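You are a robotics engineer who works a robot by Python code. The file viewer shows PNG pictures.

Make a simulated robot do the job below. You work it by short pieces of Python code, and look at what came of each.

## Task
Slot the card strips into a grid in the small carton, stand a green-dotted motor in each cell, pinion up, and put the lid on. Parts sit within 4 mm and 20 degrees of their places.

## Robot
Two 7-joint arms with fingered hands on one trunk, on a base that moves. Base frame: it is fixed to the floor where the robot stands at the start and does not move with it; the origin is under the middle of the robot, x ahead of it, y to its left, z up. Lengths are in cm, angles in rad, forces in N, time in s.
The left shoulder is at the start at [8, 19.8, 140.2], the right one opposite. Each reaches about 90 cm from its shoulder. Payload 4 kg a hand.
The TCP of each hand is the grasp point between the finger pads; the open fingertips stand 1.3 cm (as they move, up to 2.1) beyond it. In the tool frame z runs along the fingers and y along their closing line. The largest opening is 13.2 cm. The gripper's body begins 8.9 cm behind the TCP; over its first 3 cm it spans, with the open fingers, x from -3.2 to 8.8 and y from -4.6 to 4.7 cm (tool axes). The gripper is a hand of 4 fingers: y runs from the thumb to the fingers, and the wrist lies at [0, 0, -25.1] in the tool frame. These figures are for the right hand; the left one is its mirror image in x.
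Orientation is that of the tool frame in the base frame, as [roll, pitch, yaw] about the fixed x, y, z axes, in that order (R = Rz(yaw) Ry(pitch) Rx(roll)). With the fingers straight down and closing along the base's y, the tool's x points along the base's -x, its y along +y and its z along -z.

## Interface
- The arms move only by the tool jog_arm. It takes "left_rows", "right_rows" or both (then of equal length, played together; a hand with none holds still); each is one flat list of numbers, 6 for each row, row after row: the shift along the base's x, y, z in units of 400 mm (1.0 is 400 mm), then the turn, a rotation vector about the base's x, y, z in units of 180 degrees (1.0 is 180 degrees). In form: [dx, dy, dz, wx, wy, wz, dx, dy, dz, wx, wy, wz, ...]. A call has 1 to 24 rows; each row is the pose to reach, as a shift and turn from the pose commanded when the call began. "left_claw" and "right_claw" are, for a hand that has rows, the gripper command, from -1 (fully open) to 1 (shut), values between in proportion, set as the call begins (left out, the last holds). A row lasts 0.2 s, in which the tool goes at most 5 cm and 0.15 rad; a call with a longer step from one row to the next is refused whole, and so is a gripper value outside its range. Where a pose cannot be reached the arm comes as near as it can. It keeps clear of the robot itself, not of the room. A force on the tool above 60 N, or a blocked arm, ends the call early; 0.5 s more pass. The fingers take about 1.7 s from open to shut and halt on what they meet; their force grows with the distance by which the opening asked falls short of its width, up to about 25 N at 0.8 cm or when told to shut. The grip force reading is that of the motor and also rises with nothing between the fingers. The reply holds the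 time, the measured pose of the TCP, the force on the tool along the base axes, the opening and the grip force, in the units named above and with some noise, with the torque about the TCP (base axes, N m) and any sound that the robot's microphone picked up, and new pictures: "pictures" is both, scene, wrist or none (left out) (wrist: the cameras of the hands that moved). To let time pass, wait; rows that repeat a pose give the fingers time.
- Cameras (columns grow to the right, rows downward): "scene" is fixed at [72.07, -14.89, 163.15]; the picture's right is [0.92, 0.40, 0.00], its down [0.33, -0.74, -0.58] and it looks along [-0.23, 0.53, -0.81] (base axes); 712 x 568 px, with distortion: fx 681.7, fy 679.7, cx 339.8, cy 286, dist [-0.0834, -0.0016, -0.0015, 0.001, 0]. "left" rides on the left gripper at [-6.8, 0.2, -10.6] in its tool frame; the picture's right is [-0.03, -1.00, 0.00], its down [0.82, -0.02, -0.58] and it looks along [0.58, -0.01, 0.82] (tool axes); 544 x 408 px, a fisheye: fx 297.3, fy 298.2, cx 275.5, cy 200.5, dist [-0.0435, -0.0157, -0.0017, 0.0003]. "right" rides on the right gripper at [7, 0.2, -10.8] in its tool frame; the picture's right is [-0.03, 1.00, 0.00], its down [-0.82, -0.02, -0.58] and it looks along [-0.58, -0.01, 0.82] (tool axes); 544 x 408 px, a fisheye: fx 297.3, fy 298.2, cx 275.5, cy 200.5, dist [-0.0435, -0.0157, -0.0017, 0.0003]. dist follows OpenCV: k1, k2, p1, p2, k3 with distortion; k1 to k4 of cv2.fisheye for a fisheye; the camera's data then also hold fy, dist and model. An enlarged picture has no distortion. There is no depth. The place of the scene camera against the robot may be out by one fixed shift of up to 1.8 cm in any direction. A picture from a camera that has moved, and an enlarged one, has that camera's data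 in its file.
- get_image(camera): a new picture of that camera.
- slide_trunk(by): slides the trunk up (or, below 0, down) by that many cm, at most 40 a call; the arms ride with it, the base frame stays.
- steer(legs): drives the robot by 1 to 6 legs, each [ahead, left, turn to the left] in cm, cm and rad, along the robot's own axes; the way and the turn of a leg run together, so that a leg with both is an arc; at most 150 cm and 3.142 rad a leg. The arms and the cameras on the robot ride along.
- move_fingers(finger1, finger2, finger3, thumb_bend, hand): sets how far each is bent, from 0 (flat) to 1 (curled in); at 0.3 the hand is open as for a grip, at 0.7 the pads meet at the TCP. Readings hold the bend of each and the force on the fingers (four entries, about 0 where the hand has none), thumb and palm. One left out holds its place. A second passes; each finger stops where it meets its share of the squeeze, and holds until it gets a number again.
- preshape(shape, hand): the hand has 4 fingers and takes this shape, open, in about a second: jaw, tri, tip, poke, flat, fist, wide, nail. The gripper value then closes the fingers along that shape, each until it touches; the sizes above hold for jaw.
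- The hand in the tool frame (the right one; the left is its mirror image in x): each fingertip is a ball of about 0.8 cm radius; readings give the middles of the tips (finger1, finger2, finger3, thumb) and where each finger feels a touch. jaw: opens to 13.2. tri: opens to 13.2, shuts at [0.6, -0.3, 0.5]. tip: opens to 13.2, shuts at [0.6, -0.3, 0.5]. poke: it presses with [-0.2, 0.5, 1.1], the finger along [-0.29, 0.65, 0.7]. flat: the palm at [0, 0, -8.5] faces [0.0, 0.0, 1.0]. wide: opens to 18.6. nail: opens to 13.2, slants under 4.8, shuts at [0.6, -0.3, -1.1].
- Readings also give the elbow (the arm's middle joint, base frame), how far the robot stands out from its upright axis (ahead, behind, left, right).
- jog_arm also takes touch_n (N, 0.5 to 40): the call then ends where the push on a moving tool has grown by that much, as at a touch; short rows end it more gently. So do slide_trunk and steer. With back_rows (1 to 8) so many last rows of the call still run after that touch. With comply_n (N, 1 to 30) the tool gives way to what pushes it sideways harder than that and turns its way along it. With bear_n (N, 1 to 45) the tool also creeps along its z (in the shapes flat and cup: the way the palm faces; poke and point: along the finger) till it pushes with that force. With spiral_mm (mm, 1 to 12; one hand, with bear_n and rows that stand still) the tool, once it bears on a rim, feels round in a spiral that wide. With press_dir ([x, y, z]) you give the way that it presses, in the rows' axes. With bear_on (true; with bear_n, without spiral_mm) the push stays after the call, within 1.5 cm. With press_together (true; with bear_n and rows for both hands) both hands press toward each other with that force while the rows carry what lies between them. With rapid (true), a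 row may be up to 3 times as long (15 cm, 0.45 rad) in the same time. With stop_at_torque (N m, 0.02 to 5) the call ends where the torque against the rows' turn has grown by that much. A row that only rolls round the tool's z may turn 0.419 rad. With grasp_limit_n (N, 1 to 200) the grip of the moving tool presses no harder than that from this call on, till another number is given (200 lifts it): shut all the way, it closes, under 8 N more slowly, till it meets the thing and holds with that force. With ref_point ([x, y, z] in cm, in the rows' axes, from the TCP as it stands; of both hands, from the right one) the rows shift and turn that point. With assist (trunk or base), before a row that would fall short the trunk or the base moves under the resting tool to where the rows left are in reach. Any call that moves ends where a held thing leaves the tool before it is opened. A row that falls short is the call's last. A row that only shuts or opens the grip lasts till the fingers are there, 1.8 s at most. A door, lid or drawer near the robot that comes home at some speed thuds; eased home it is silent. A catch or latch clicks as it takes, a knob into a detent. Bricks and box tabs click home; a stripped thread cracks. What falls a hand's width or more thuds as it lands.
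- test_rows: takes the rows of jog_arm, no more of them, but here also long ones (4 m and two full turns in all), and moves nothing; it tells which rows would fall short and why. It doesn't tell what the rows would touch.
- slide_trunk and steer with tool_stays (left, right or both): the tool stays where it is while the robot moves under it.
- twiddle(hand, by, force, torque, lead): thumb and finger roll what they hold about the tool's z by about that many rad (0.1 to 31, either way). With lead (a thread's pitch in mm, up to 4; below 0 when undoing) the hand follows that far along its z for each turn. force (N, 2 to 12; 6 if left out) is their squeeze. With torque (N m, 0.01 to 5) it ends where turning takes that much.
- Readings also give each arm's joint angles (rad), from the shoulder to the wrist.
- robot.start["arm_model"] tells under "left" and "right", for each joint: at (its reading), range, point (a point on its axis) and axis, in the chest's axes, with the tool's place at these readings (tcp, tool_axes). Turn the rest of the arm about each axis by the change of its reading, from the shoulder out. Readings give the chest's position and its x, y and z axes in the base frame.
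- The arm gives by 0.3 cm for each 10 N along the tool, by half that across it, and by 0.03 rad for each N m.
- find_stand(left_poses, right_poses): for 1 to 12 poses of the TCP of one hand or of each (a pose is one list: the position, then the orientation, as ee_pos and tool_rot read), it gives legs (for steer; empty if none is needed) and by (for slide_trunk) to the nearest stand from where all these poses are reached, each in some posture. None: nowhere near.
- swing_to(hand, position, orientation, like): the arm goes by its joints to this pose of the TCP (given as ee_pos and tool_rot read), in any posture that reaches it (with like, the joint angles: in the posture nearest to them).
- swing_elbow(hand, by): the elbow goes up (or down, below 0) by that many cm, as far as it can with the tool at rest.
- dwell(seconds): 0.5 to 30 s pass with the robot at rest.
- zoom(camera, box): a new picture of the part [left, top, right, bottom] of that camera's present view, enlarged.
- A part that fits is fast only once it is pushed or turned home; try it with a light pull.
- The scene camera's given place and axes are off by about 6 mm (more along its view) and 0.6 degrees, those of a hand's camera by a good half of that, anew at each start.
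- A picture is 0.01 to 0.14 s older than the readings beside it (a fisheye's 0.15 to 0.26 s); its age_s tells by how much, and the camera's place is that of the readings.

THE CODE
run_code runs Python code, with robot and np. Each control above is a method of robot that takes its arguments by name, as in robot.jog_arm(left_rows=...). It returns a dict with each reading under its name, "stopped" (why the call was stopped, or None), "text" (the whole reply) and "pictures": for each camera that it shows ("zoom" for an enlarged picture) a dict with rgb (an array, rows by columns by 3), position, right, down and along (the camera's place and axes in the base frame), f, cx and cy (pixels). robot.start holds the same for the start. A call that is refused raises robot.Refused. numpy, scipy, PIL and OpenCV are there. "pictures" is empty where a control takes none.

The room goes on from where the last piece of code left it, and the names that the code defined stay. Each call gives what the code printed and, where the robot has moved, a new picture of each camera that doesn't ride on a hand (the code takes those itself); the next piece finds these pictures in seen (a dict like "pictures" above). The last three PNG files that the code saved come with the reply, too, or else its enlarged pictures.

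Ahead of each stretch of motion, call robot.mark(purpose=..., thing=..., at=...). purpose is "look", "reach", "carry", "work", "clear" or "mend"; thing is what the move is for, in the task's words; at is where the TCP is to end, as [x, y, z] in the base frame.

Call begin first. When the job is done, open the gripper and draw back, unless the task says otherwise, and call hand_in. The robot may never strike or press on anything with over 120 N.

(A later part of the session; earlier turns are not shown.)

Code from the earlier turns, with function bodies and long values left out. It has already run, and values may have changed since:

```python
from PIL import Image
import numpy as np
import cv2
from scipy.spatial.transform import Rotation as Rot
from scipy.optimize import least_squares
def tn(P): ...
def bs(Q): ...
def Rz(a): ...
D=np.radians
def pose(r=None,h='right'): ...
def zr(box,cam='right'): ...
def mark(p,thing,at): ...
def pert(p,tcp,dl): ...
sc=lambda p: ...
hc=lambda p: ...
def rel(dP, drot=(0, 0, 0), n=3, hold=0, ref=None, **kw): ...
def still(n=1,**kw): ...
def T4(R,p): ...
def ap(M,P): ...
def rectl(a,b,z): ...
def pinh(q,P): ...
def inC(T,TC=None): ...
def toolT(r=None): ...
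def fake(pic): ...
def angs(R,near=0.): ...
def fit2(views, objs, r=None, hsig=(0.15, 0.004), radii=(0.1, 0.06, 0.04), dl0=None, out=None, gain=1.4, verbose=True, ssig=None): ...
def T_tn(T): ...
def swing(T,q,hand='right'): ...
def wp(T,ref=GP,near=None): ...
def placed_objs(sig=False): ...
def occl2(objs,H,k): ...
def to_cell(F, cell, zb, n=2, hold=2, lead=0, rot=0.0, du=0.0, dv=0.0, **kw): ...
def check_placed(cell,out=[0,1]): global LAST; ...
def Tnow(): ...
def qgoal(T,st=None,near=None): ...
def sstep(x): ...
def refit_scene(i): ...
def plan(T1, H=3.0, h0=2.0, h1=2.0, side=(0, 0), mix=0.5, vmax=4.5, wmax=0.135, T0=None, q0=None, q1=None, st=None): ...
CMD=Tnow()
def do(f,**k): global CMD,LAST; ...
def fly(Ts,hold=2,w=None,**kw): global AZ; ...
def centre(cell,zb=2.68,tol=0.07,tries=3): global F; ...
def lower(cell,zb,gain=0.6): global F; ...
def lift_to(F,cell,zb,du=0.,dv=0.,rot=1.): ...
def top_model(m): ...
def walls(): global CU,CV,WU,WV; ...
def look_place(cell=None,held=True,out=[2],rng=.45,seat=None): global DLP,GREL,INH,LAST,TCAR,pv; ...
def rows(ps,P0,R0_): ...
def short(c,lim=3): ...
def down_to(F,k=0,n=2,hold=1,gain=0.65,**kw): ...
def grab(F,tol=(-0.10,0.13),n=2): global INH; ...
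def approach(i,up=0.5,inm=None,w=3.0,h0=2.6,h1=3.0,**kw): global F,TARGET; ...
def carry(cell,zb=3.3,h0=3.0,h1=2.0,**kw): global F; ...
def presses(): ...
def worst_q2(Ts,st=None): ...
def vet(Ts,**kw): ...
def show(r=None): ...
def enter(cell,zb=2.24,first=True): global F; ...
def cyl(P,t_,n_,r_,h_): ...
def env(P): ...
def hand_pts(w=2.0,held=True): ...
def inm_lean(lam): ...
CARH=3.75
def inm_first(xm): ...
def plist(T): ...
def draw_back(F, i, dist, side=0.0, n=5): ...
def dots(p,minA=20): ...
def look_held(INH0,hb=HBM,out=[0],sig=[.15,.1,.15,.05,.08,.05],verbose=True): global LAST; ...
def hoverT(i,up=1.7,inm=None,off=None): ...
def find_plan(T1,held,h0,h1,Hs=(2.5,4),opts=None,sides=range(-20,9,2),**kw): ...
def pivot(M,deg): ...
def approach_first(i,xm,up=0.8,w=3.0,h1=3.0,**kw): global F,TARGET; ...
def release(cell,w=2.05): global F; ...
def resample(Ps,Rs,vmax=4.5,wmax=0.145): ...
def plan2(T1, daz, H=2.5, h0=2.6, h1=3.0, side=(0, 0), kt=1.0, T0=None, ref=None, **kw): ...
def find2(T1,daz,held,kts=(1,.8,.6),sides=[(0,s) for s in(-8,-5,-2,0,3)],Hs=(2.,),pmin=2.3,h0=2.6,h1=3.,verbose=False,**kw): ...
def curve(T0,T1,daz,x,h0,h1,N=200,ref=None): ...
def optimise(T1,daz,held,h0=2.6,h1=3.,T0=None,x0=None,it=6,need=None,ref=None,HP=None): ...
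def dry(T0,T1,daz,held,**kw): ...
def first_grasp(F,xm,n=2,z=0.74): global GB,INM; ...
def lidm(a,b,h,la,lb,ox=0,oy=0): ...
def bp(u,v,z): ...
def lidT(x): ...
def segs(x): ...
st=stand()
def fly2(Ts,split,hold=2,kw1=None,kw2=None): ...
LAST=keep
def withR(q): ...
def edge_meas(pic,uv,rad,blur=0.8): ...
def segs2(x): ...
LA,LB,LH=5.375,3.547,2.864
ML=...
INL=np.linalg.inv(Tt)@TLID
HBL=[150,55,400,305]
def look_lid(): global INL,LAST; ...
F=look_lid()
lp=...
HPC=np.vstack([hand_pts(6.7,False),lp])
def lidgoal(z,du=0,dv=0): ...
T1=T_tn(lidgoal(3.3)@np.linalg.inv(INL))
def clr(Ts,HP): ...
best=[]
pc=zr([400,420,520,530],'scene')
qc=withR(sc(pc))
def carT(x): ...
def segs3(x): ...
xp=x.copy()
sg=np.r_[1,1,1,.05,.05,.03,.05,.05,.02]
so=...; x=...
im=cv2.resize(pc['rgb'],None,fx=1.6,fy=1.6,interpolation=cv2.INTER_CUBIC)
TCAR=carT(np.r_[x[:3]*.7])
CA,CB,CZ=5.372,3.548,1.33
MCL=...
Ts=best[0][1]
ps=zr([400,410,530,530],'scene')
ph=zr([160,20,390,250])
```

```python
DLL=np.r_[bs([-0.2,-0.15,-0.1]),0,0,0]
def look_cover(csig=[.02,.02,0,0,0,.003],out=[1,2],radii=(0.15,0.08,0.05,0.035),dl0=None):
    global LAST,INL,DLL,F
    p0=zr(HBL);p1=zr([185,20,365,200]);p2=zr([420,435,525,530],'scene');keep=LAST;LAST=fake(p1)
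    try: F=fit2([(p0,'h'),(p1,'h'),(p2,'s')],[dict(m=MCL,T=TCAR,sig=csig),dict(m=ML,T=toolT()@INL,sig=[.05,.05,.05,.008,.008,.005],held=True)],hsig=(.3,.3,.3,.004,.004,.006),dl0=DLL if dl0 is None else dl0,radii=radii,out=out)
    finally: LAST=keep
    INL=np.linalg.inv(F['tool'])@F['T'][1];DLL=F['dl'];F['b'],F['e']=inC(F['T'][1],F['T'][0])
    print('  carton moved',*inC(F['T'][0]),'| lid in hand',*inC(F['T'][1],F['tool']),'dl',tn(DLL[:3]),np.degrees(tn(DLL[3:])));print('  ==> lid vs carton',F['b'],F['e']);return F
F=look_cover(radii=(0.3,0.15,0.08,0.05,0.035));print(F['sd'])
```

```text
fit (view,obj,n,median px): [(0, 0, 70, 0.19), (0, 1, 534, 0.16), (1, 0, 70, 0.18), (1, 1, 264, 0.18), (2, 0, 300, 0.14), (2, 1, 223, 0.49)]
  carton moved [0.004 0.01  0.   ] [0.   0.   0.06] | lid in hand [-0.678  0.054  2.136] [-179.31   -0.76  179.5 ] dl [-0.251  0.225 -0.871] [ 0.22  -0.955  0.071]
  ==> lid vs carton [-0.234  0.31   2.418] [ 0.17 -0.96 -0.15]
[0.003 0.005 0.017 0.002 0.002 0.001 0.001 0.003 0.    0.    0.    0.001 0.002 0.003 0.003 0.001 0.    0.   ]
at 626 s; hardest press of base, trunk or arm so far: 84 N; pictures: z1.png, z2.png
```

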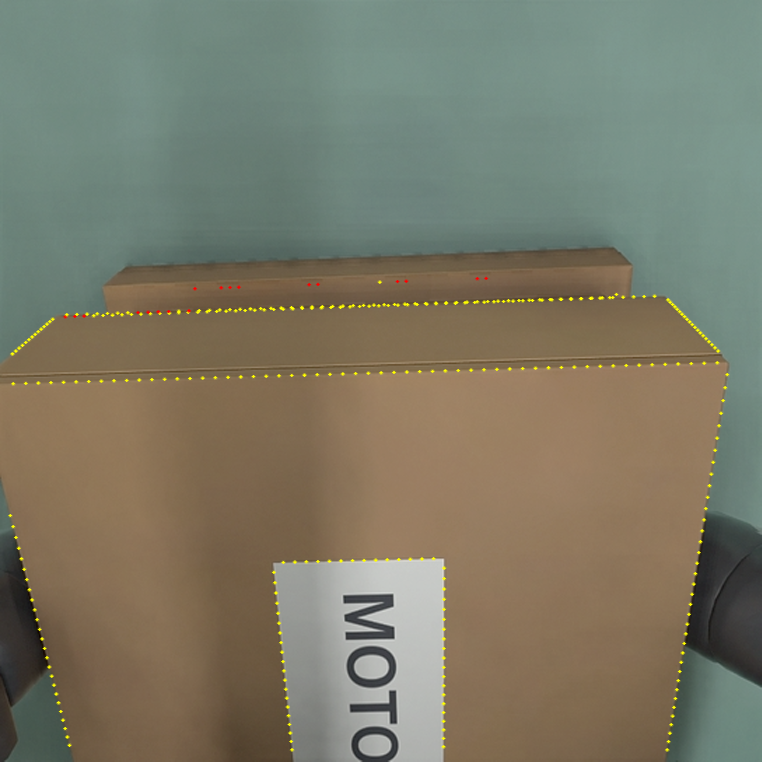

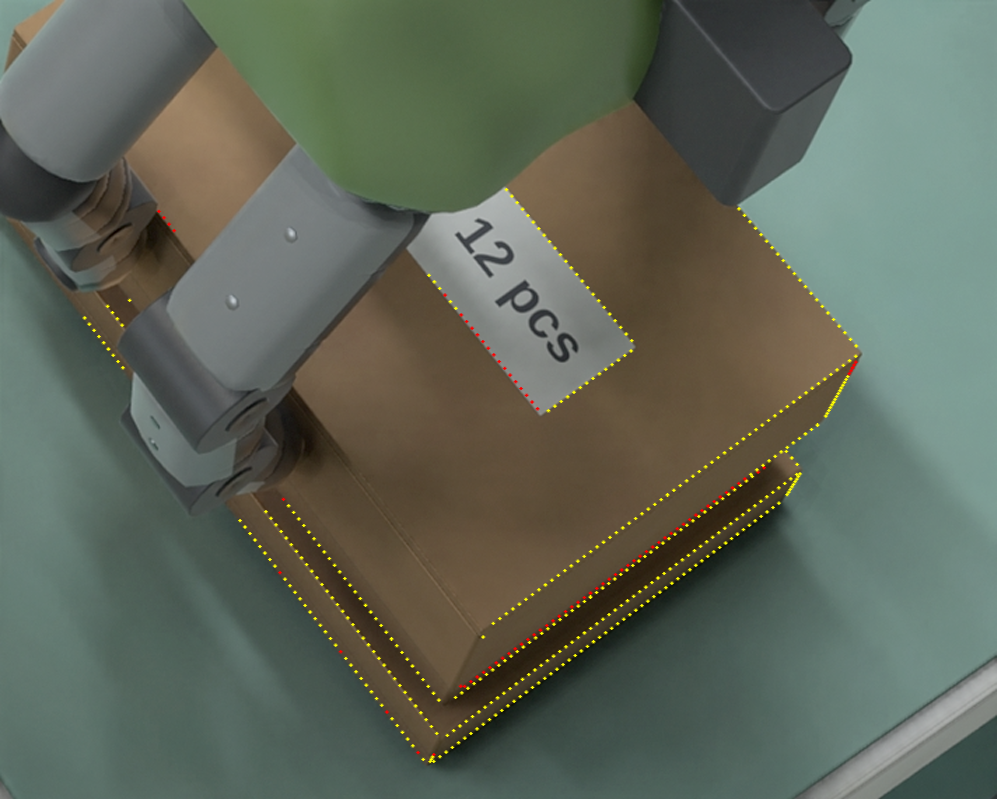

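```python
INL=T4(Rot.from_euler('xyz',np.radians([-179.32,-0.72,179.52])).as_matrix(),[-0.651,0.039,2.105])
p1=zr([185,20,365,200]);Tc=np.array(fake(p1)['right_ee_pos']);q1=hc(p1)
pts=np.array([[127,266],[613,248],[104,287],[632,266]])/1.4
for sgn in (1,-1):
    Pw=ap(TCAR,np.array([[-CA,sgn*CB,0],[-CA,-sgn*CB,0],[-CA,sgn*CB,CZ],[-CA,-sgn*CB,CZ]]))
    so=least_squares(lambda d:(pinh(withR(pert(q1,Tc,np.r_[d,0,0,0])),Pw)-pts).ravel(),np.zeros(3));print(tn(so.x),so.fun.round(1))
    if so.cost<50: d0=so.x
F=look_cover(dl0=np.r_[d0,0,0,0],radii=(0.08,0.05,0.035));print(F['sd'])
```

```text
[-3116010.183   397789.047 17563452.97 ] [ 172.9    0.5 -174.3   13.4  189.3  -14.5 -187.9    0.5]
[-0.066 -0.136  0.245] [-0.8  0.2  0.8  0.6  0.6 -1.3 -0.6  0.5]
  fit (view,obj,n,median px): [(0, 0, 183, 0.34), (0, 1, 534, 0.14), (1, 0, 183, 0.38), (1, 1, 264, 0.16), (2, 0, 303, 0.16), (2, 1, 287, 0.26)]
  carton moved [0.004 0.007 0.   ] [0.  0.  0.1] | lid in hand [-0.676  0.053  2.136] [-179.34   -0.8   179.5 ] dl [-0.091 -0.161  0.175] [ 0.236 -0.724 -0.149]
  ==> lid vs carton [-0.099 -0.081  3.461] [ 0.16 -0.7  -0.41]
[0.002 0.004 0.011 0.001 0.001 0.001 0.001 0.003 0.    0.    0.    0.001 0.002 0.002 0.003 0.001 0.    0.   ]
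at 626 s; hardest press of base, trunk or arm so far: 84 N; pictures: z1.png, z2.png
```

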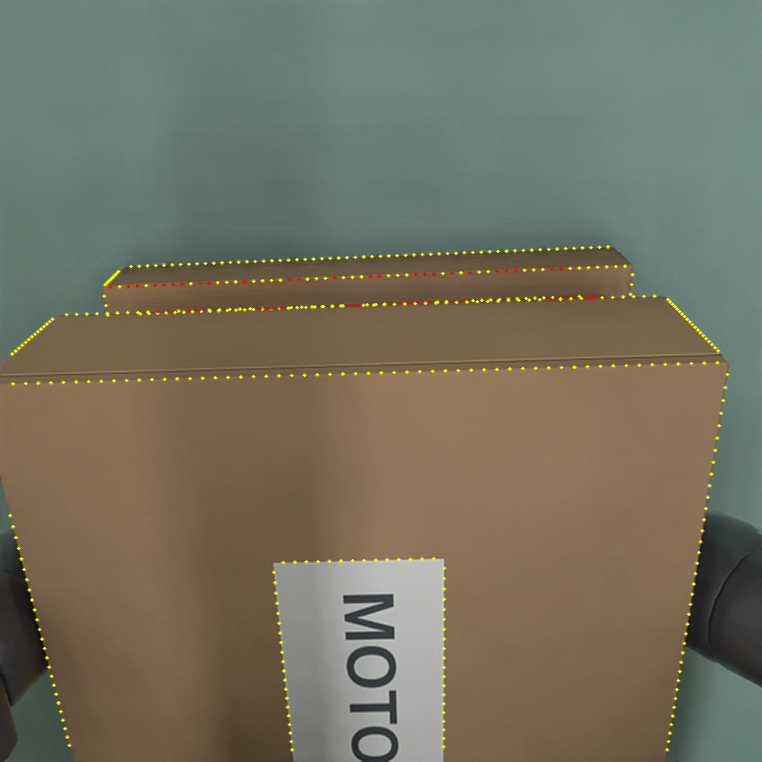

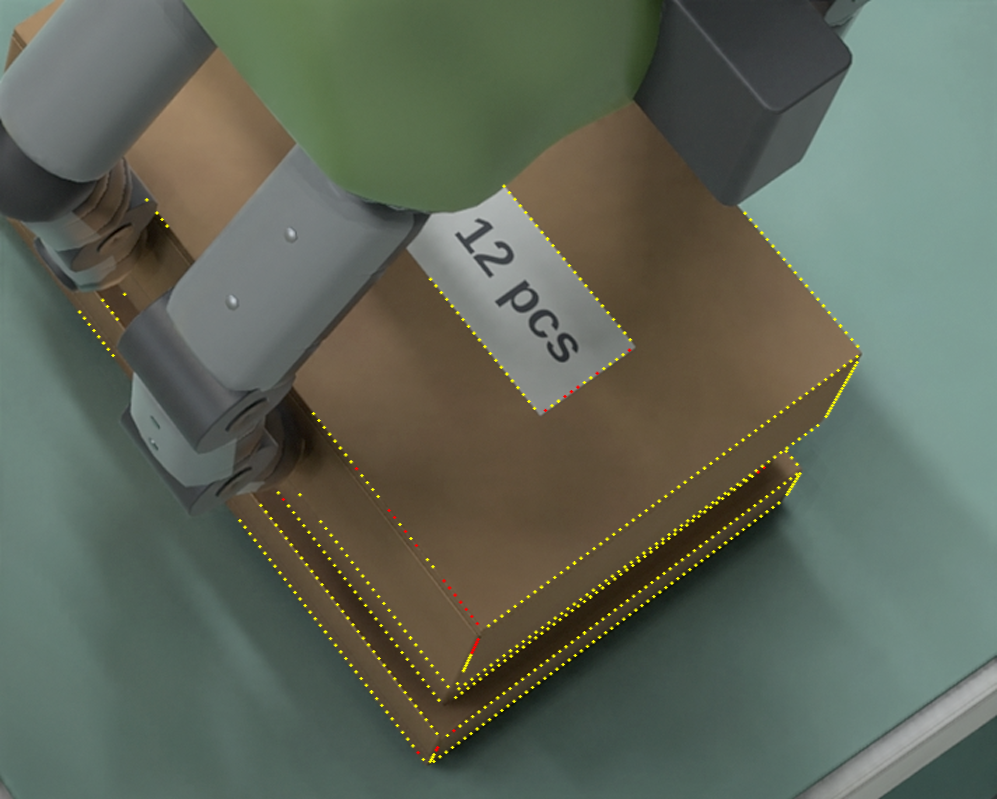

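```python
MCL=dict(E=rectl(CA,CB,CZ)+rectl(CA,CB,0.)+[((sx*CA,sy*CB,0.1),(sx*CA,sy*CB,CZ-.05)) for sx in(1,-1) for sy in (1,-1)],B=MCL['B'])
for d in (DLL.copy(),np.r_[d0,0,0,0]):
    F=look_cover(dl0=d,radii=(0.1,0.06,0.04,0.03))
print(F['sd'][:6],np.degrees(F['sd'][3:6]))
```

```text
fit (view,obj,n,median px): [(0, 0, 129, 0.3), (0, 1, 534, 0.15), (1, 0, 129, 0.37), (1, 1, 264, 0.18), (2, 0, 218, 0.24), (2, 1, 282, 0.31)]
  carton moved [ 0.003 -0.001  0.   ] [0.   0.   0.08] | lid in hand [-0.676  0.052  2.136] [-179.35   -0.79  179.5 ] dl [-0.085 -0.171  0.207] [ 0.25  -0.628 -0.122]
  ==> lid vs carton [-0.097 -0.083  3.492] [ 0.17 -0.61 -0.36]
  fit (view,obj,n,median px): [(0, 0, 129, 0.29), (0, 1, 534, 0.15), (1, 0, 129, 0.37), (1, 1, 264, 0.17), (2, 0, 220, 0.24), (2, 1, 281, 0.29)]
  carton moved [ 0.003 -0.001  0.   ] [0.   0.   0.07] | lid in hand [-0.677  0.052  2.136] [-179.35   -0.79  179.5 ] dl [-0.086 -0.172  0.208] [ 0.254 -0.623 -0.12 ]
  ==> lid vs carton [-0.097 -0.083  3.493] [ 0.17 -0.61 -0.36]
[0.002 0.005 0.014 0.001 0.001 0.001] [0.08  0.048 0.036]
at 626 s; hardest press of base, trunk or arm so far: 84 N; pictures: z1.png, z2.png
```

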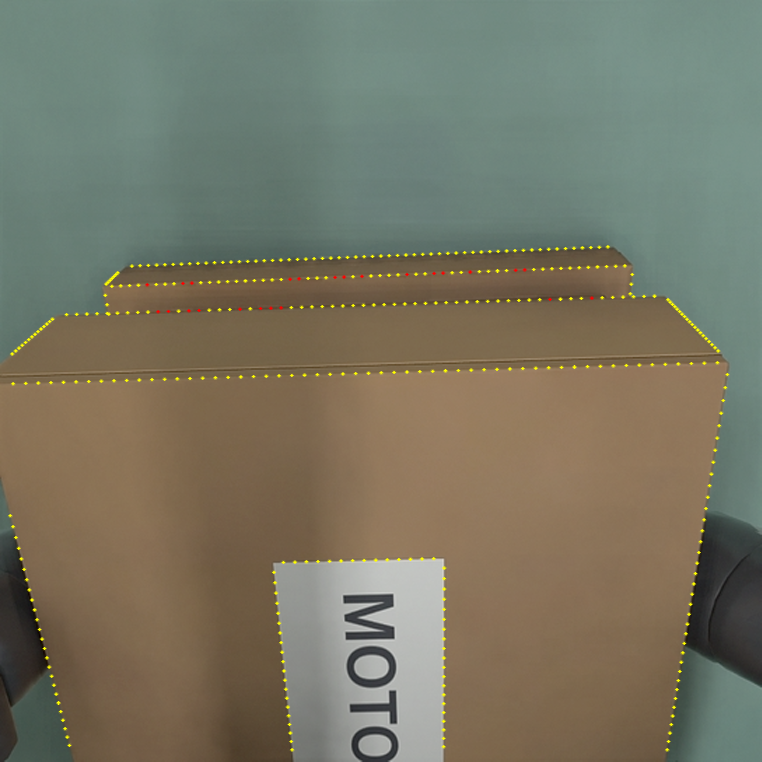

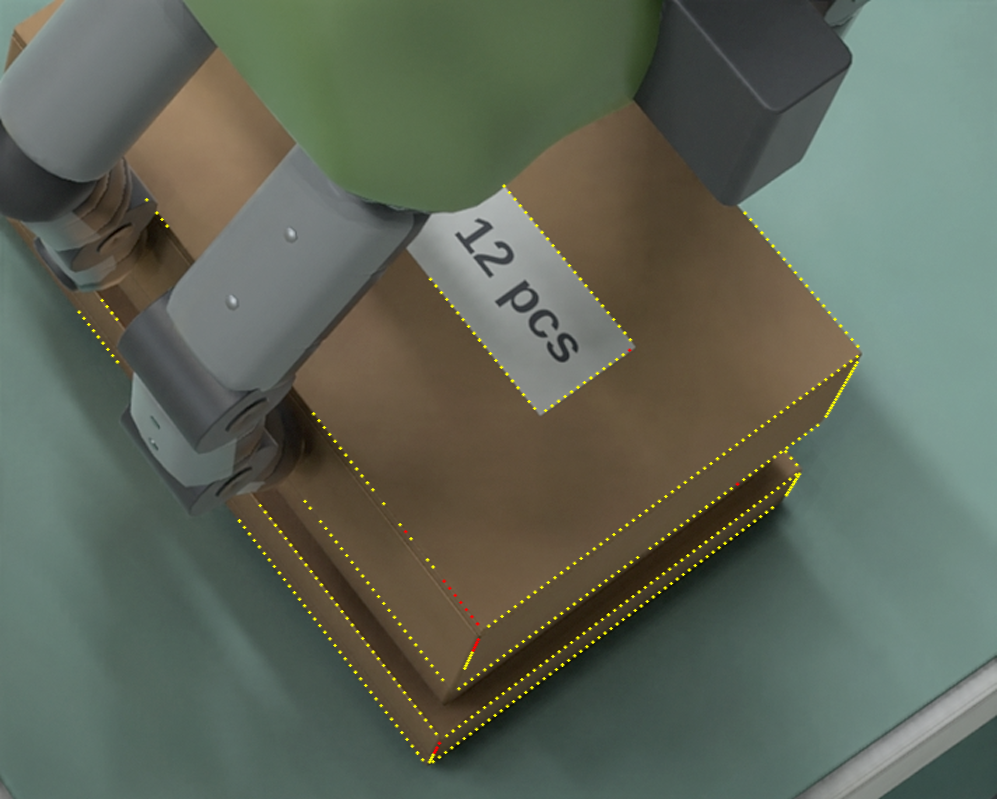

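```python
def lid_to(F,z,n=2,hold=2,g=0.8,gr=(1,.6,1),lead=0,**kw):
    b=np.array(F['b'],float);d=TCAR[:3,:3]@np.r_[-b[:2]*g,z-b[2]];w=-TCAR[:3,:3]@(np.radians(F['e'])*gr);ref=F['T'][1][:3,3]-F['tool'][:3,3]
    side=np.r_[d[:2],0]+ref-Rot.from_rotvec(w).apply(ref);o=[]
    for f in [0.]*lead+[(1-np.cos(np.pi*(i+1)/n))/2 for i in range(n)]+[1.]*hold: o+=list((side+[0,0,d[2]*f])/40)+list(w/np.pi)
    kw.setdefault('pictures','none');return do(robot.jog_arm,right_rows=[float(x) for x in o],**kw)
lid_to(F,2.76,touch_n=3)
F=look_cover(radii=(0.2,0.1,0.06,0.04,0.03))
```

```text
t=626.5 stop None | P [50.59 55.89 84.68] ang [-178.1    0.5    1. ] F [-0.3 -0.6  0.5] w 6.6 ff [8.3, 7.9, 8.4, 0.0, 7.8, 0.0] q [ 0.97  0.17  1.09  0.63  0.9  -2.42 -0.17] []
  fit (view,obj,n,median px): [(0, 0, 127, 0.22), (0, 1, 534, 0.14), (1, 0, 127, 0.17), (1, 1, 264, 0.15), (2, 0, 210, 0.19), (2, 1, 287, 0.25)]
  carton moved [0.004 0.002 0.   ] [0.   0.   0.08] | lid in hand [-0.679  0.055  2.134] [-179.3    -0.71  179.49] dl [-0.032  0.025  0.169] [-0.176 -0.528 -0.047]
  ==> lid vs carton [-0.135 -0.045  2.542] [-0.67 -0.24  0.18]
at 627 s; hardest press of base, trunk or arm so far: 84 N; pictures: scene, z1.png, z2.png
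```

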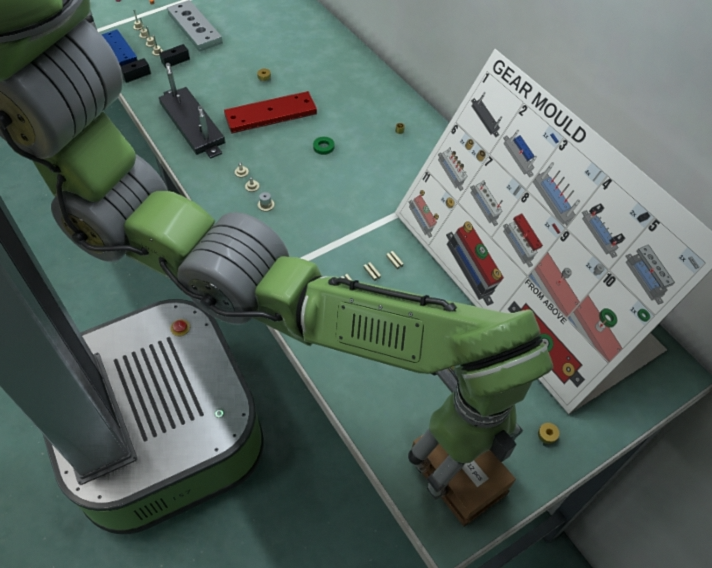

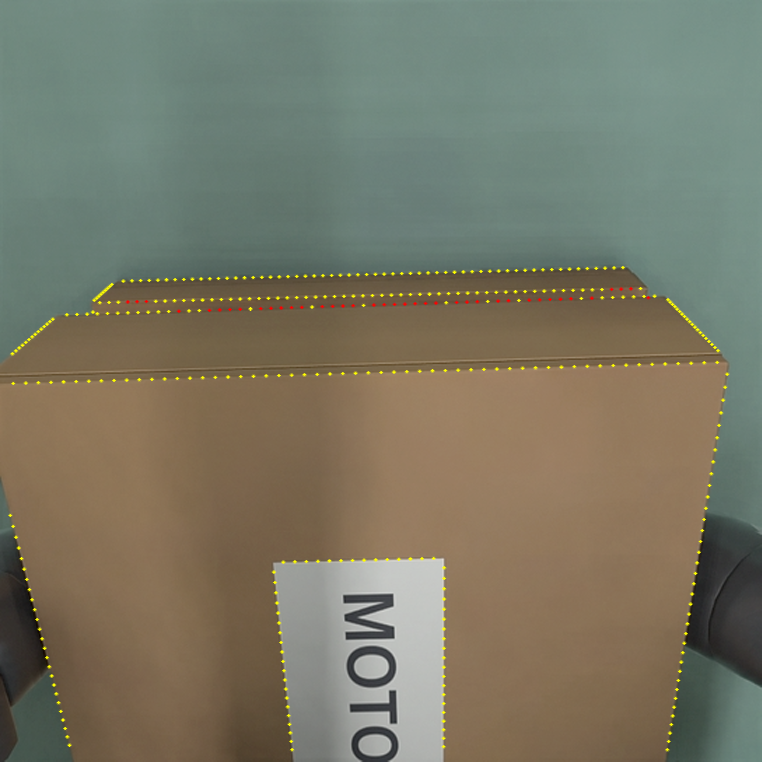

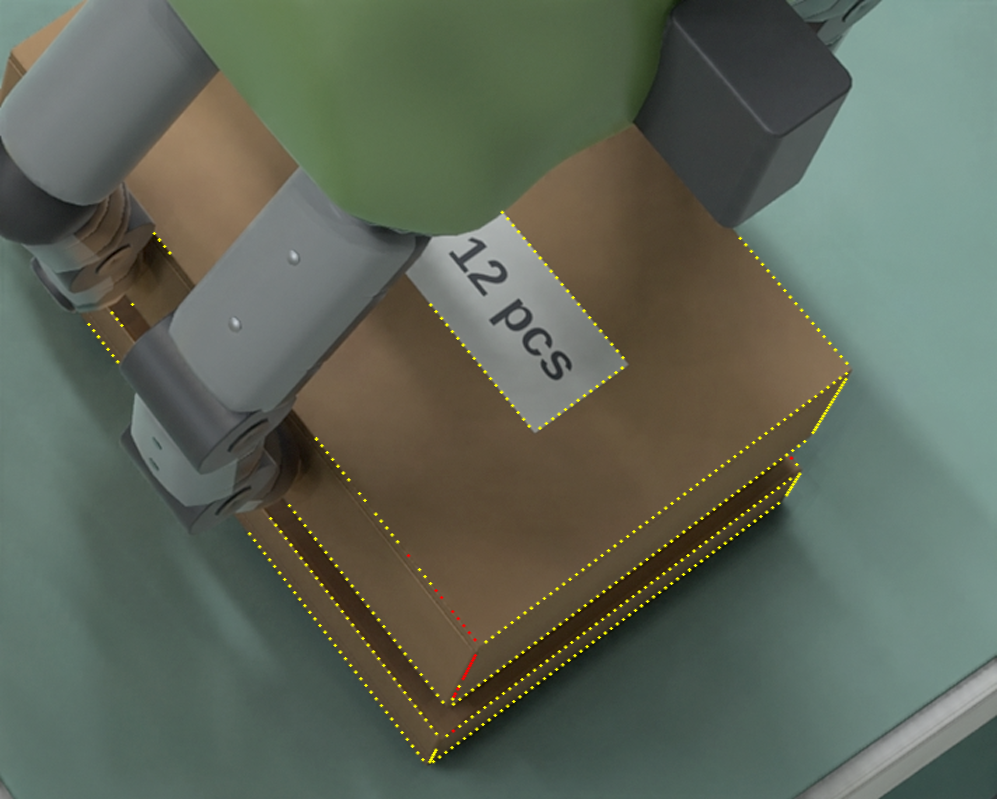

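```python
print(LAST.get('right_mean force'))
lid_to(F,2.55,n=1,hold=2,g=0.85,gr=(.6,0,.5),touch_n=3)
print(LAST.get('right_mean force'))
F=look_cover(radii=(0.2,0.1,0.06,0.04,0.03))
```

```text
[0.33, -0.14, -0.01]
t=627.3 stop None | P [50.85 56.08 84.76] ang [-178.1    0.2    0.5] F [ 0.4 -0.3  0.9] w 6.6 ff [8.4, 7.8, 8.4, 0.0, 7.8, 0.0] q [ 0.98  0.17  1.09  0.62  0.91 -2.41 -0.18] []
[0.46, -0.08, 0.01]
  fit (view,obj,n,median px): [(0, 0, 62, 0.18), (0, 1, 534, 0.13), (1, 0, 57, 0.13), (1, 1, 264, 0.16), (2, 0, 212, 0.24), (2, 1, 249, 0.28)]
  carton moved [0.004 0.001 0.   ] [0.   0.   0.08] | lid in hand [-0.676  0.053  2.136] [-179.34   -0.8   179.49] dl [-0.047 -0.452  0.817] [-0.404 -0.66  -0.26 ]
  ==> lid vs carton [ 0.052 -0.219  3.26 ] [-0.26 -0.01  0.1 ]
at 627 s; hardest press of base, trunk or arm so far: 84 N; pictures: scene, z1.png, z2.png
```

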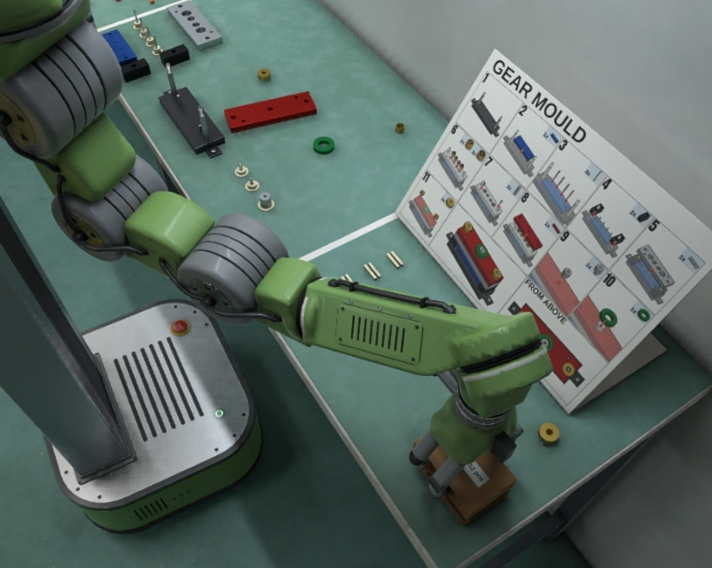

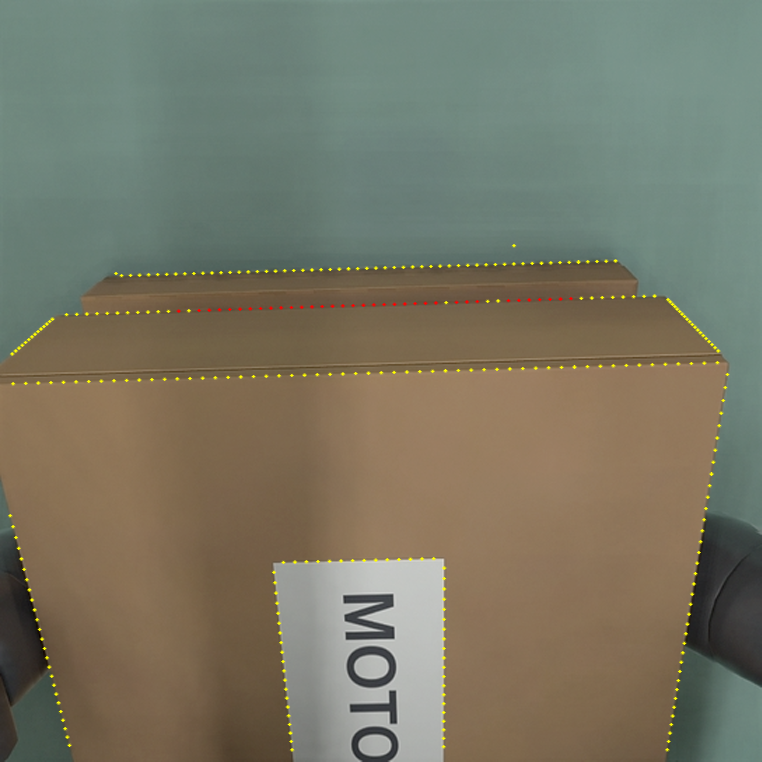

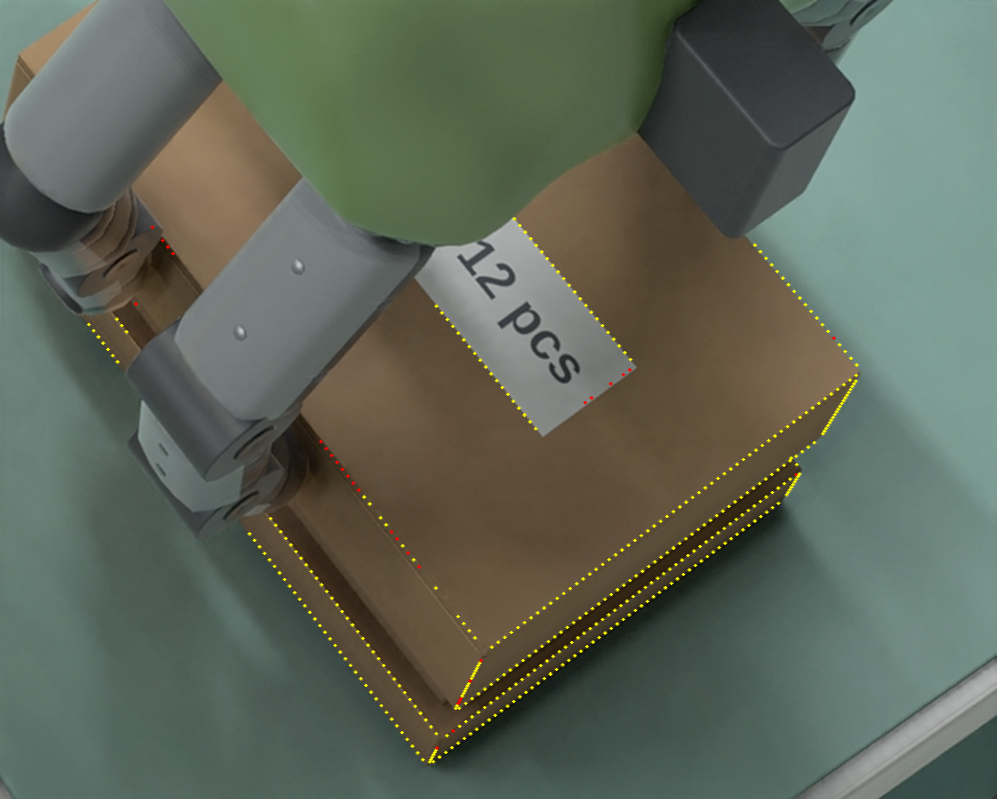

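```python
def look_cover(seeds=None,csig=[.02,.02,0,0,0,.003],radii=(0.07,0.045,0.03)):
    global LAST,INL,DLL,F
    p0=zr(HBL);p1=zr([185,20,365,200]);p2=zr([420,435,525,530],'scene');keep=LAST;LAST=fake(p1);Fs=[]
    def go(d,out=None,rad=radii): return fit2([(p0,'h'),(p1,'h'),(p2,'s')],[dict(m=MCL,T=TCAR,sig=csig),dict(m=ML,T=toolT()@INL,sig=[.05,.05,.05,.008,.008,.005],held=True)],hsig=(.3,.3,.3,.004,.004,.006),dl0=d,radii=rad,out=out,verbose=bool(out))
    try:
        for s in (seeds or [(a,b,0) for a in (-.08,.04) for b in (-.12,0,.12)]): Fs.append(go(DLL+np.r_[bs(np.array(s,float)),0,0,0]))
        sco=[sum(n/(0.3+e) for _,_,n,e in f['n']) for f in Fs];print('  scores',np.round(sco));F=go(Fs[int(np.argmax(sco))]['dl'],[1,2],(0.045,0.03))
    finally: LAST=keep
    INL=np.linalg.inv(F['tool'])@F['T'][1];DLL=F['dl'];F['b'],F['e']=inC(F['T'][1],F['T'][0])
    print('  carton moved',*inC(F['T'][0]),'| lid in hand',*inC(F['T'][1],F['tool']),'dl',tn(DLL[:3]),np.degrees(tn(DLL[3:])));print('  ==> lid vs carton',F['b'],F['e']);return F
DLL=np.r_[bs(np.array([-0.08,-0.1,0.17])),bs(np.radians([-0.1,-0.5,-0.05]))]
F=look_cover()
```

```text
scores [3121. 3133. 3136. 2804. 2623. 2585.]
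  fit (view,obj,n,median px): [(0, 0, 127, 0.25), (0, 1, 533, 0.15), (1, 0, 127, 0.36), (1, 1, 264, 0.17), (2, 0, 210, 0.19), (2, 1, 285, 0.24)]
  carton moved [0.005 0.005 0.   ] [0.   0.   0.08] | lid in hand [-0.678  0.056  2.137] [-179.27   -0.76  179.48] dl [-0.156 -0.18   0.097] [-0.122 -0.526 -0.228]
  ==> lid vs carton [-0.049  0.067  2.538] [0.1  0.08 0.15]
at 627 s; hardest press of base, trunk or arm so far: 84 N; pictures: z1.png, z2.png
```

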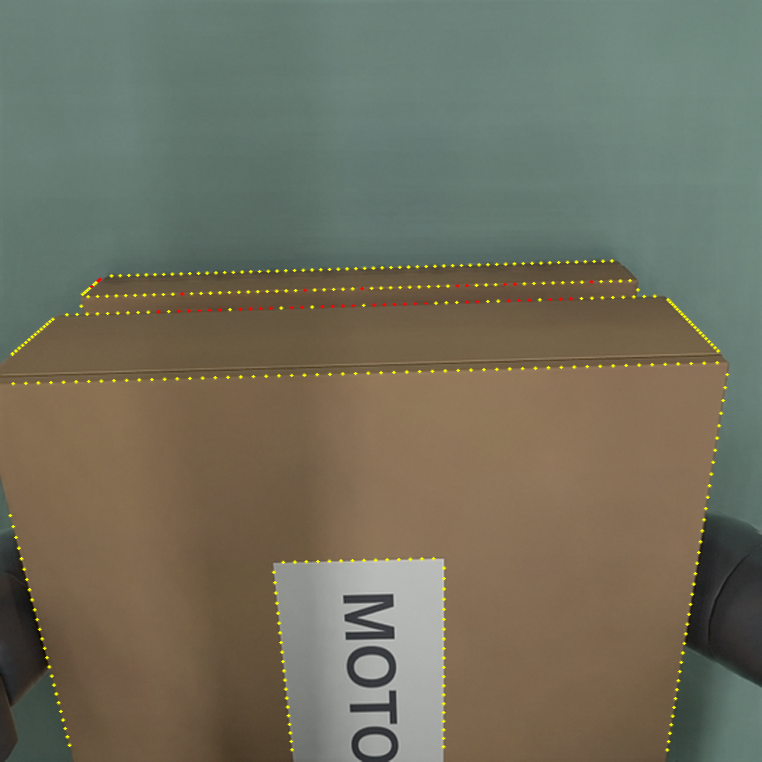

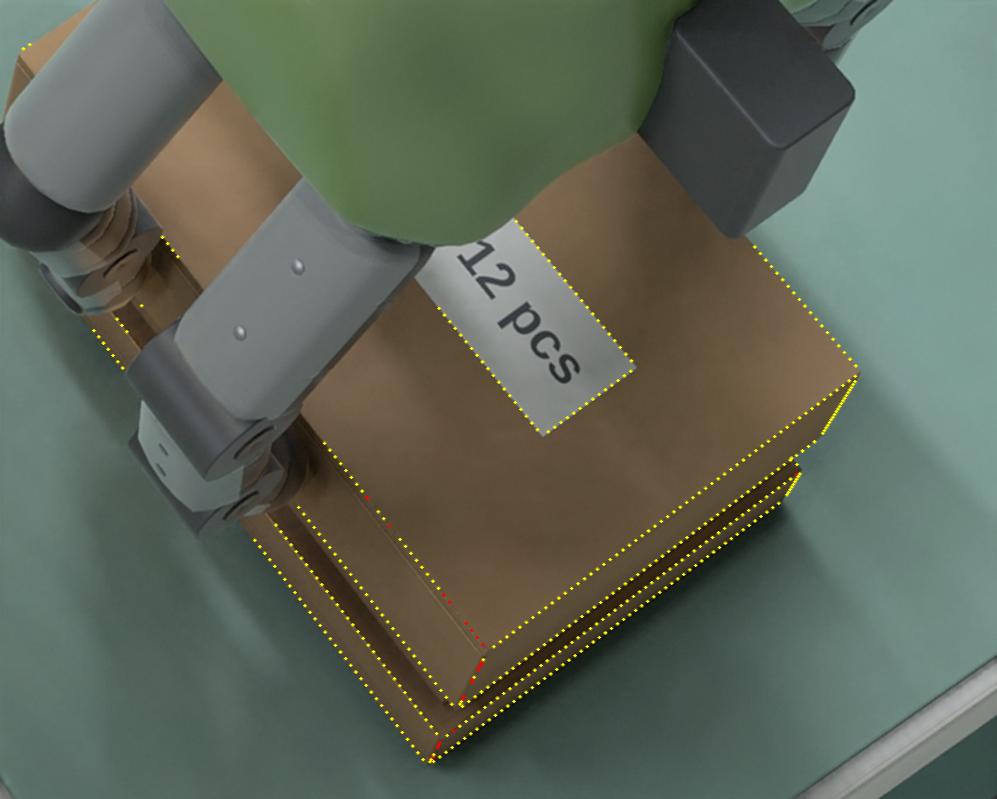

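```python
mark('work','lid',pose()[0]-[0,0,1.2])
r=still(2,bear_n=12,spiral_mm=3,press_dir=[0,0,-1],pictures='none')
print('\n'.join(l for l in r['text'].split('\n') if not l.startswith('left_')))
F=look_cover(seeds=[(a,b,c) for a in (-.05,.08) for b in (-.05,.1) for c in (0,.15)],csig=[.08,.08,0,0,0,.01])
```

```text
t=645.1 stop None | P [50.72 56.13 83.36] ang [-178.     0.3    0.3] F [-1.3 -2.1  2.6] w 6.59 ff [8.5, 8.2, 9.4, 0.0, 9.1, 0.0] q [ 0.98  0.17  1.07  0.61  0.87 -2.35 -0.22] []
clock: 645.1
right_ee_pos: [73.46, 18.07, 83.36]
right_tool_rot: [-3.136, 0.006, 2.581]
right_force: [-2.3, -1.0, 2.6]
right_mean force: [0.07, -0.23, 3.9]
right_ft_torque: [0.04, 0.01, -0.03]
right_grip_width: 6.59
right_gripper_force: 9.7
right_shape: jaw
right_bend: [0.5, 0.5, 0.5, 0.5]
right_finger forces: [8.5, 8.2, 9.4, 0.0, 9.1, 0.0]
right_fingertips: [[1.74, 4.02, 0.54], [-1.82, 4.12, 0.56], [-1.87, -4.06, 0.47], [1.78, -4.06, 0.47]]
right_touch: [[1.92, 3.6, 0.46], [-1.8, 3.58, 0.49], [-1.73, -3.51, 0.55], [1.8, -3.67, 0.46]]
right_joint angles: [0.977, 0.169, 1.072, 0.614, 0.867, -2.351, -0.216]
right_elbow: [43.26, 20.64, 103.87]
right joints allow a turn about the tool's z of: [3.316, -3.142]
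the right tool went since the first touch: [0.05, 0.08, -0.02]
trunk travel left (down, up): [-62.7, 21.3]
robot x, y, heading: [3.07, 28.03, 0.901]
stands out: [43.4, 27.5, 55.6, 66.4]
chest position: [3.01, 28.2, 122.06]
chest axes: [[0.6235, 0.7819, -0.0007], [-0.7819, 0.6235, 0.0007], [0.0009, 0.0001, 1.0]]
hardest press of base, trunk or arm so far: 84 N
stops so far: 3
  scores [2460. 2619. 2756. 2315. 2946. 3389. 3051. 3369.]
  fit (view,obj,n,median px): [(0, 0, 122, 0.17), (0, 1, 533, 0.13), (1, 0, 122, 0.18), (1, 1, 261, 0.1), (2, 0, 199, 0.38), (2, 1, 294, 0.17)]
  carton moved [0.017 0.058 0.   ] [0.   0.   0.07] | lid in hand [-0.688  0.041  2.053] [-179.47   -0.46  179.51] dl [-0.099 -0.16   0.148] [-0.062 -0.424 -0.242]
  ==> lid vs carton [-0.023  0.056  1.355] [ 0.07 -0.15  0.03]
at 645 s; hardest press of base, trunk or arm so far: 84 N; pictures: scene, z1.png, z2.png
```

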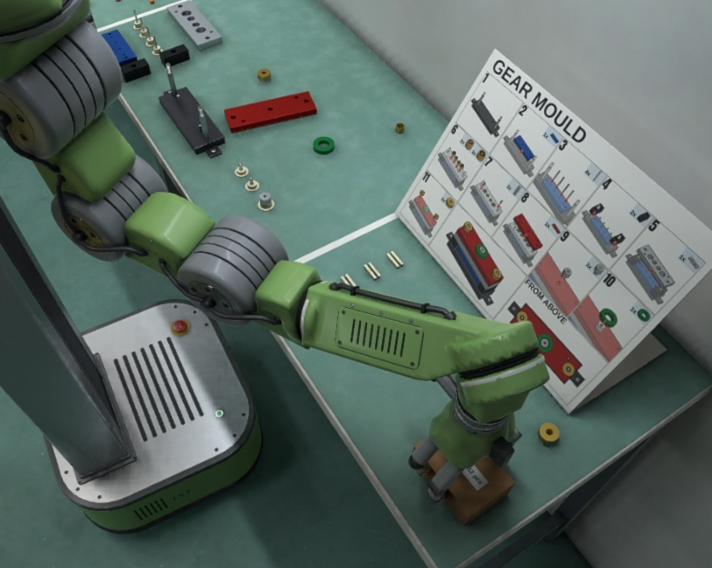

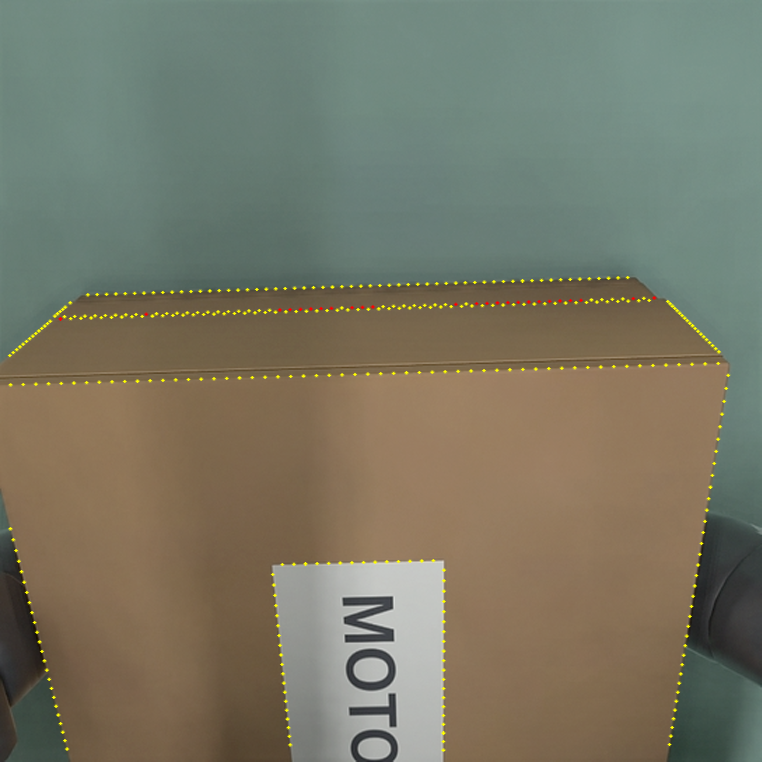

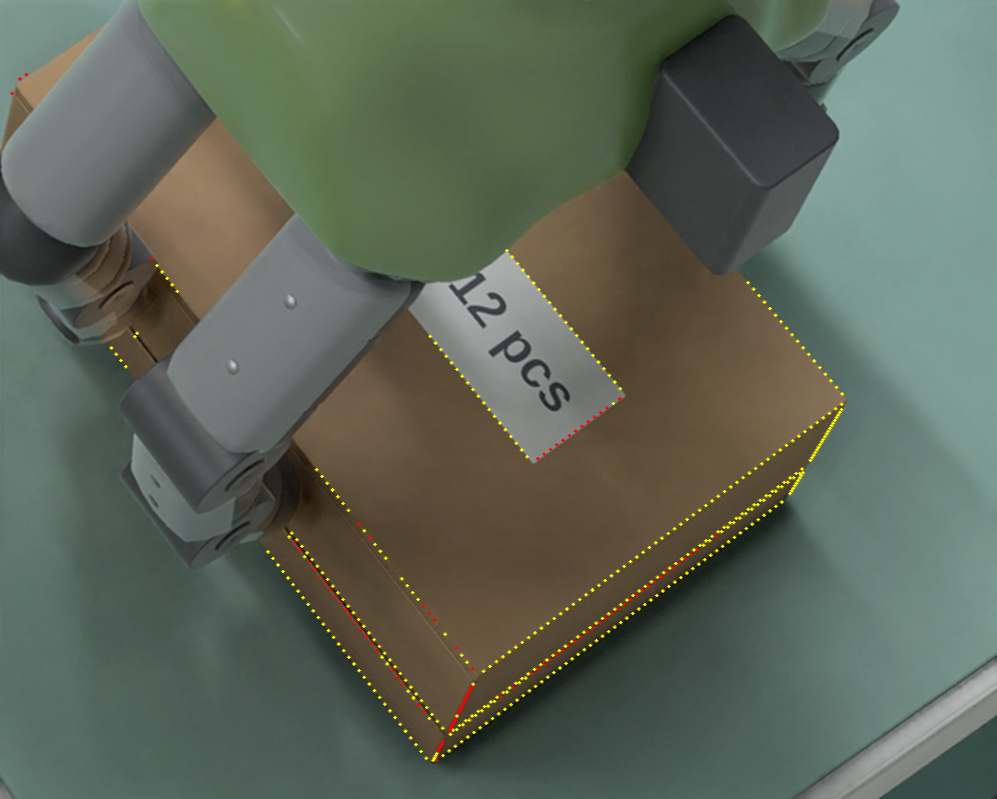

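```python
def snd(r): return [l for l in r['text'].split('\n') if 'sound' in l or 'click' in l or 'mean force' in l and 'right' in l]
TCAR=F['T'][0].copy()
r=still(5,bear_n=15,press_dir=[0,0,-1],pictures='none');print(snd(r))
a=zr([440,480,500,530],'scene');Image.fromarray(a['rgb']).save('a.png')
F=look_cover(seeds=[(a_,b,0) for a_ in (-.05,.05) for b in (-.05,.05)],csig=[.05,.05,0,0,0,.005])
```

```text
t=646.3 stop None | P [50.91 56.06 83.34] ang [-177.9    0.7    0.3] F [-1.  -0.1 14.2] w 6.59 ff [9.3, 8.7, 9.4, 0.0, 9.2, 0.0] q [ 0.98  0.18  1.06  0.62  0.86 -2.33 -0.23] []
['right_mean force: [-1.32, -0.39, 10.86]']
  scores [2890. 2606. 2704. 2443.]
  fit (view,obj,n,median px): [(0, 0, 59, 0.18), (0, 1, 534, 0.12), (1, 0, 56, 0.14), (1, 1, 256, 0.12), (2, 0, 73, 0.64), (2, 1, 239, 0.25)]
  carton moved [-0.015  0.047  0.   ] [0.   0.   0.04] | lid in hand [-0.667  0.043  1.969] [-179.64   -0.85  179.53] dl [-0.119 -0.541  0.751] [-0.31  -0.24  -0.278]
  ==> lid vs carton [ 0.146 -0.184  1.935] [-0.28 -0.06 -0.02]
at 646 s; hardest press of base, trunk or arm so far: 84 N; pictures: scene, a.png, z1.png, z2.png
```

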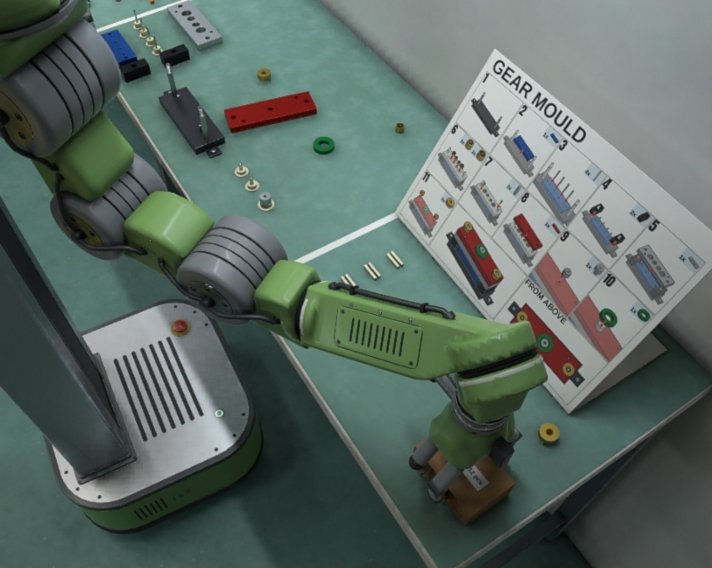

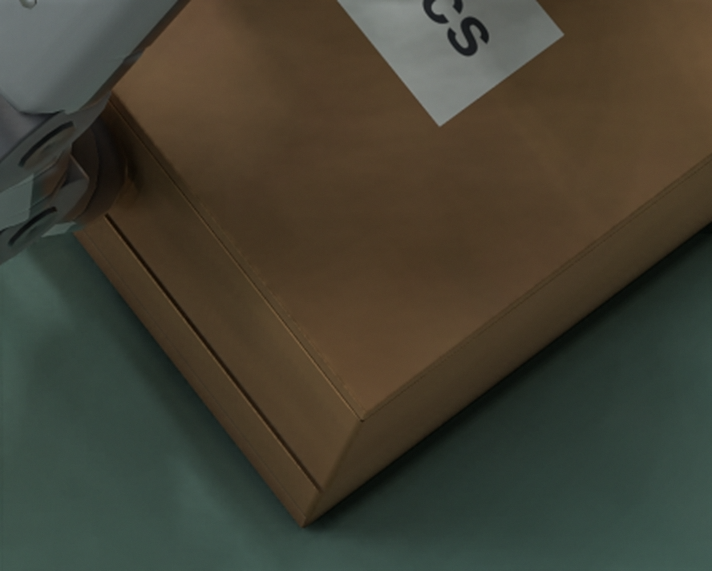

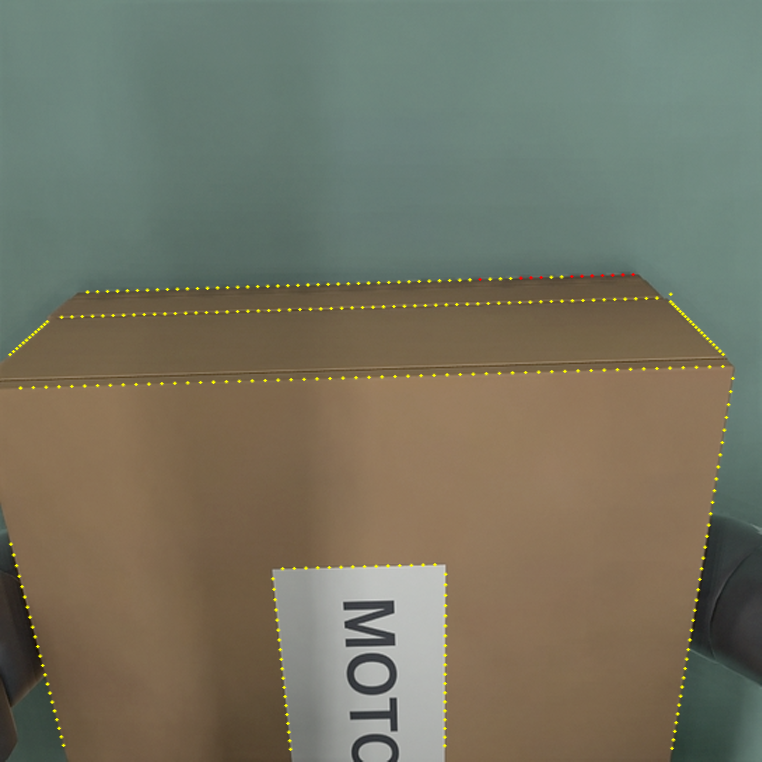

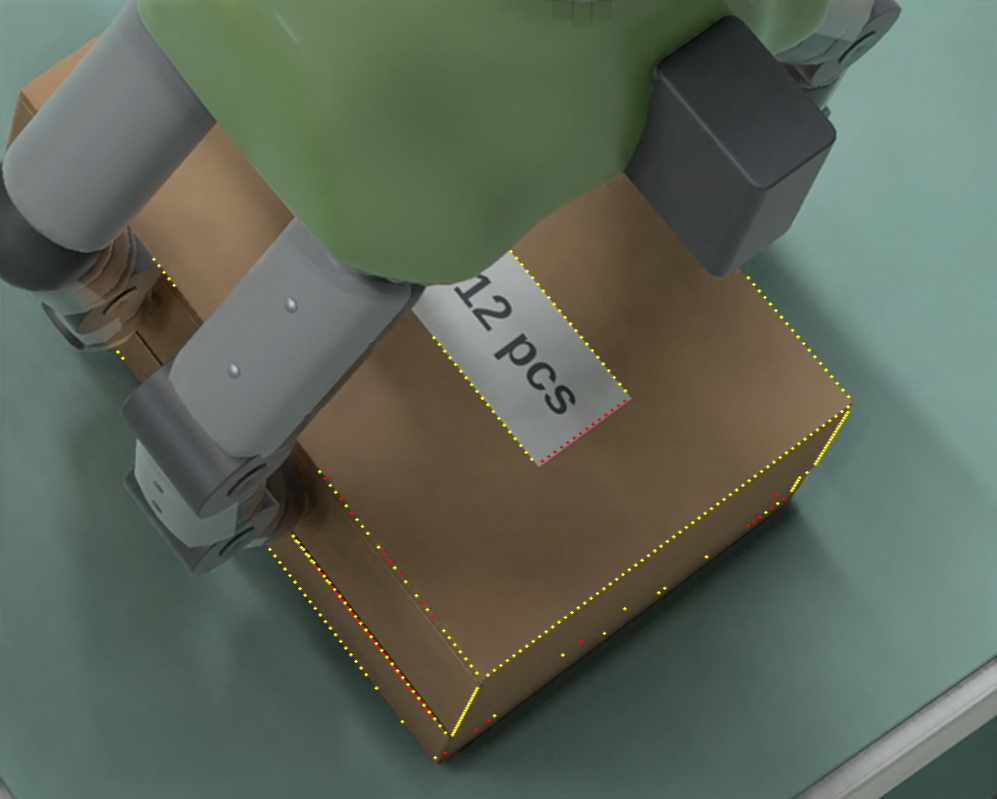

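```python
mark('work','lid',pose()[0]+[0,0,0.35])
r=rel([0,0,0.65],n=2,hold=3,pictures='none');print(snd(r))
a=zr([440,480,500,530],'scene');Image.fromarray(a['rgb']).save('a.png');b=zr([185,20,365,200]);Image.fromarray(b['rgb']).save('b.png')
```

```text
t=647.4 stop None | P [50.94 56.09 83.37] ang [-178.     0.4    0.3] F [-1.6 -2.5  3.5] w 6.6 ff [8.9, 8.3, 9.5, 0.0, 9.3, 0.0] q [ 0.98  0.18  1.06  0.61  0.86 -2.34 -0.22] []
['right_mean force: [-1.71, -0.66, 4.25]']
at 647 s; hardest press of base, trunk or arm so far: 84 N; pictures: scene, a.png, b.png
```

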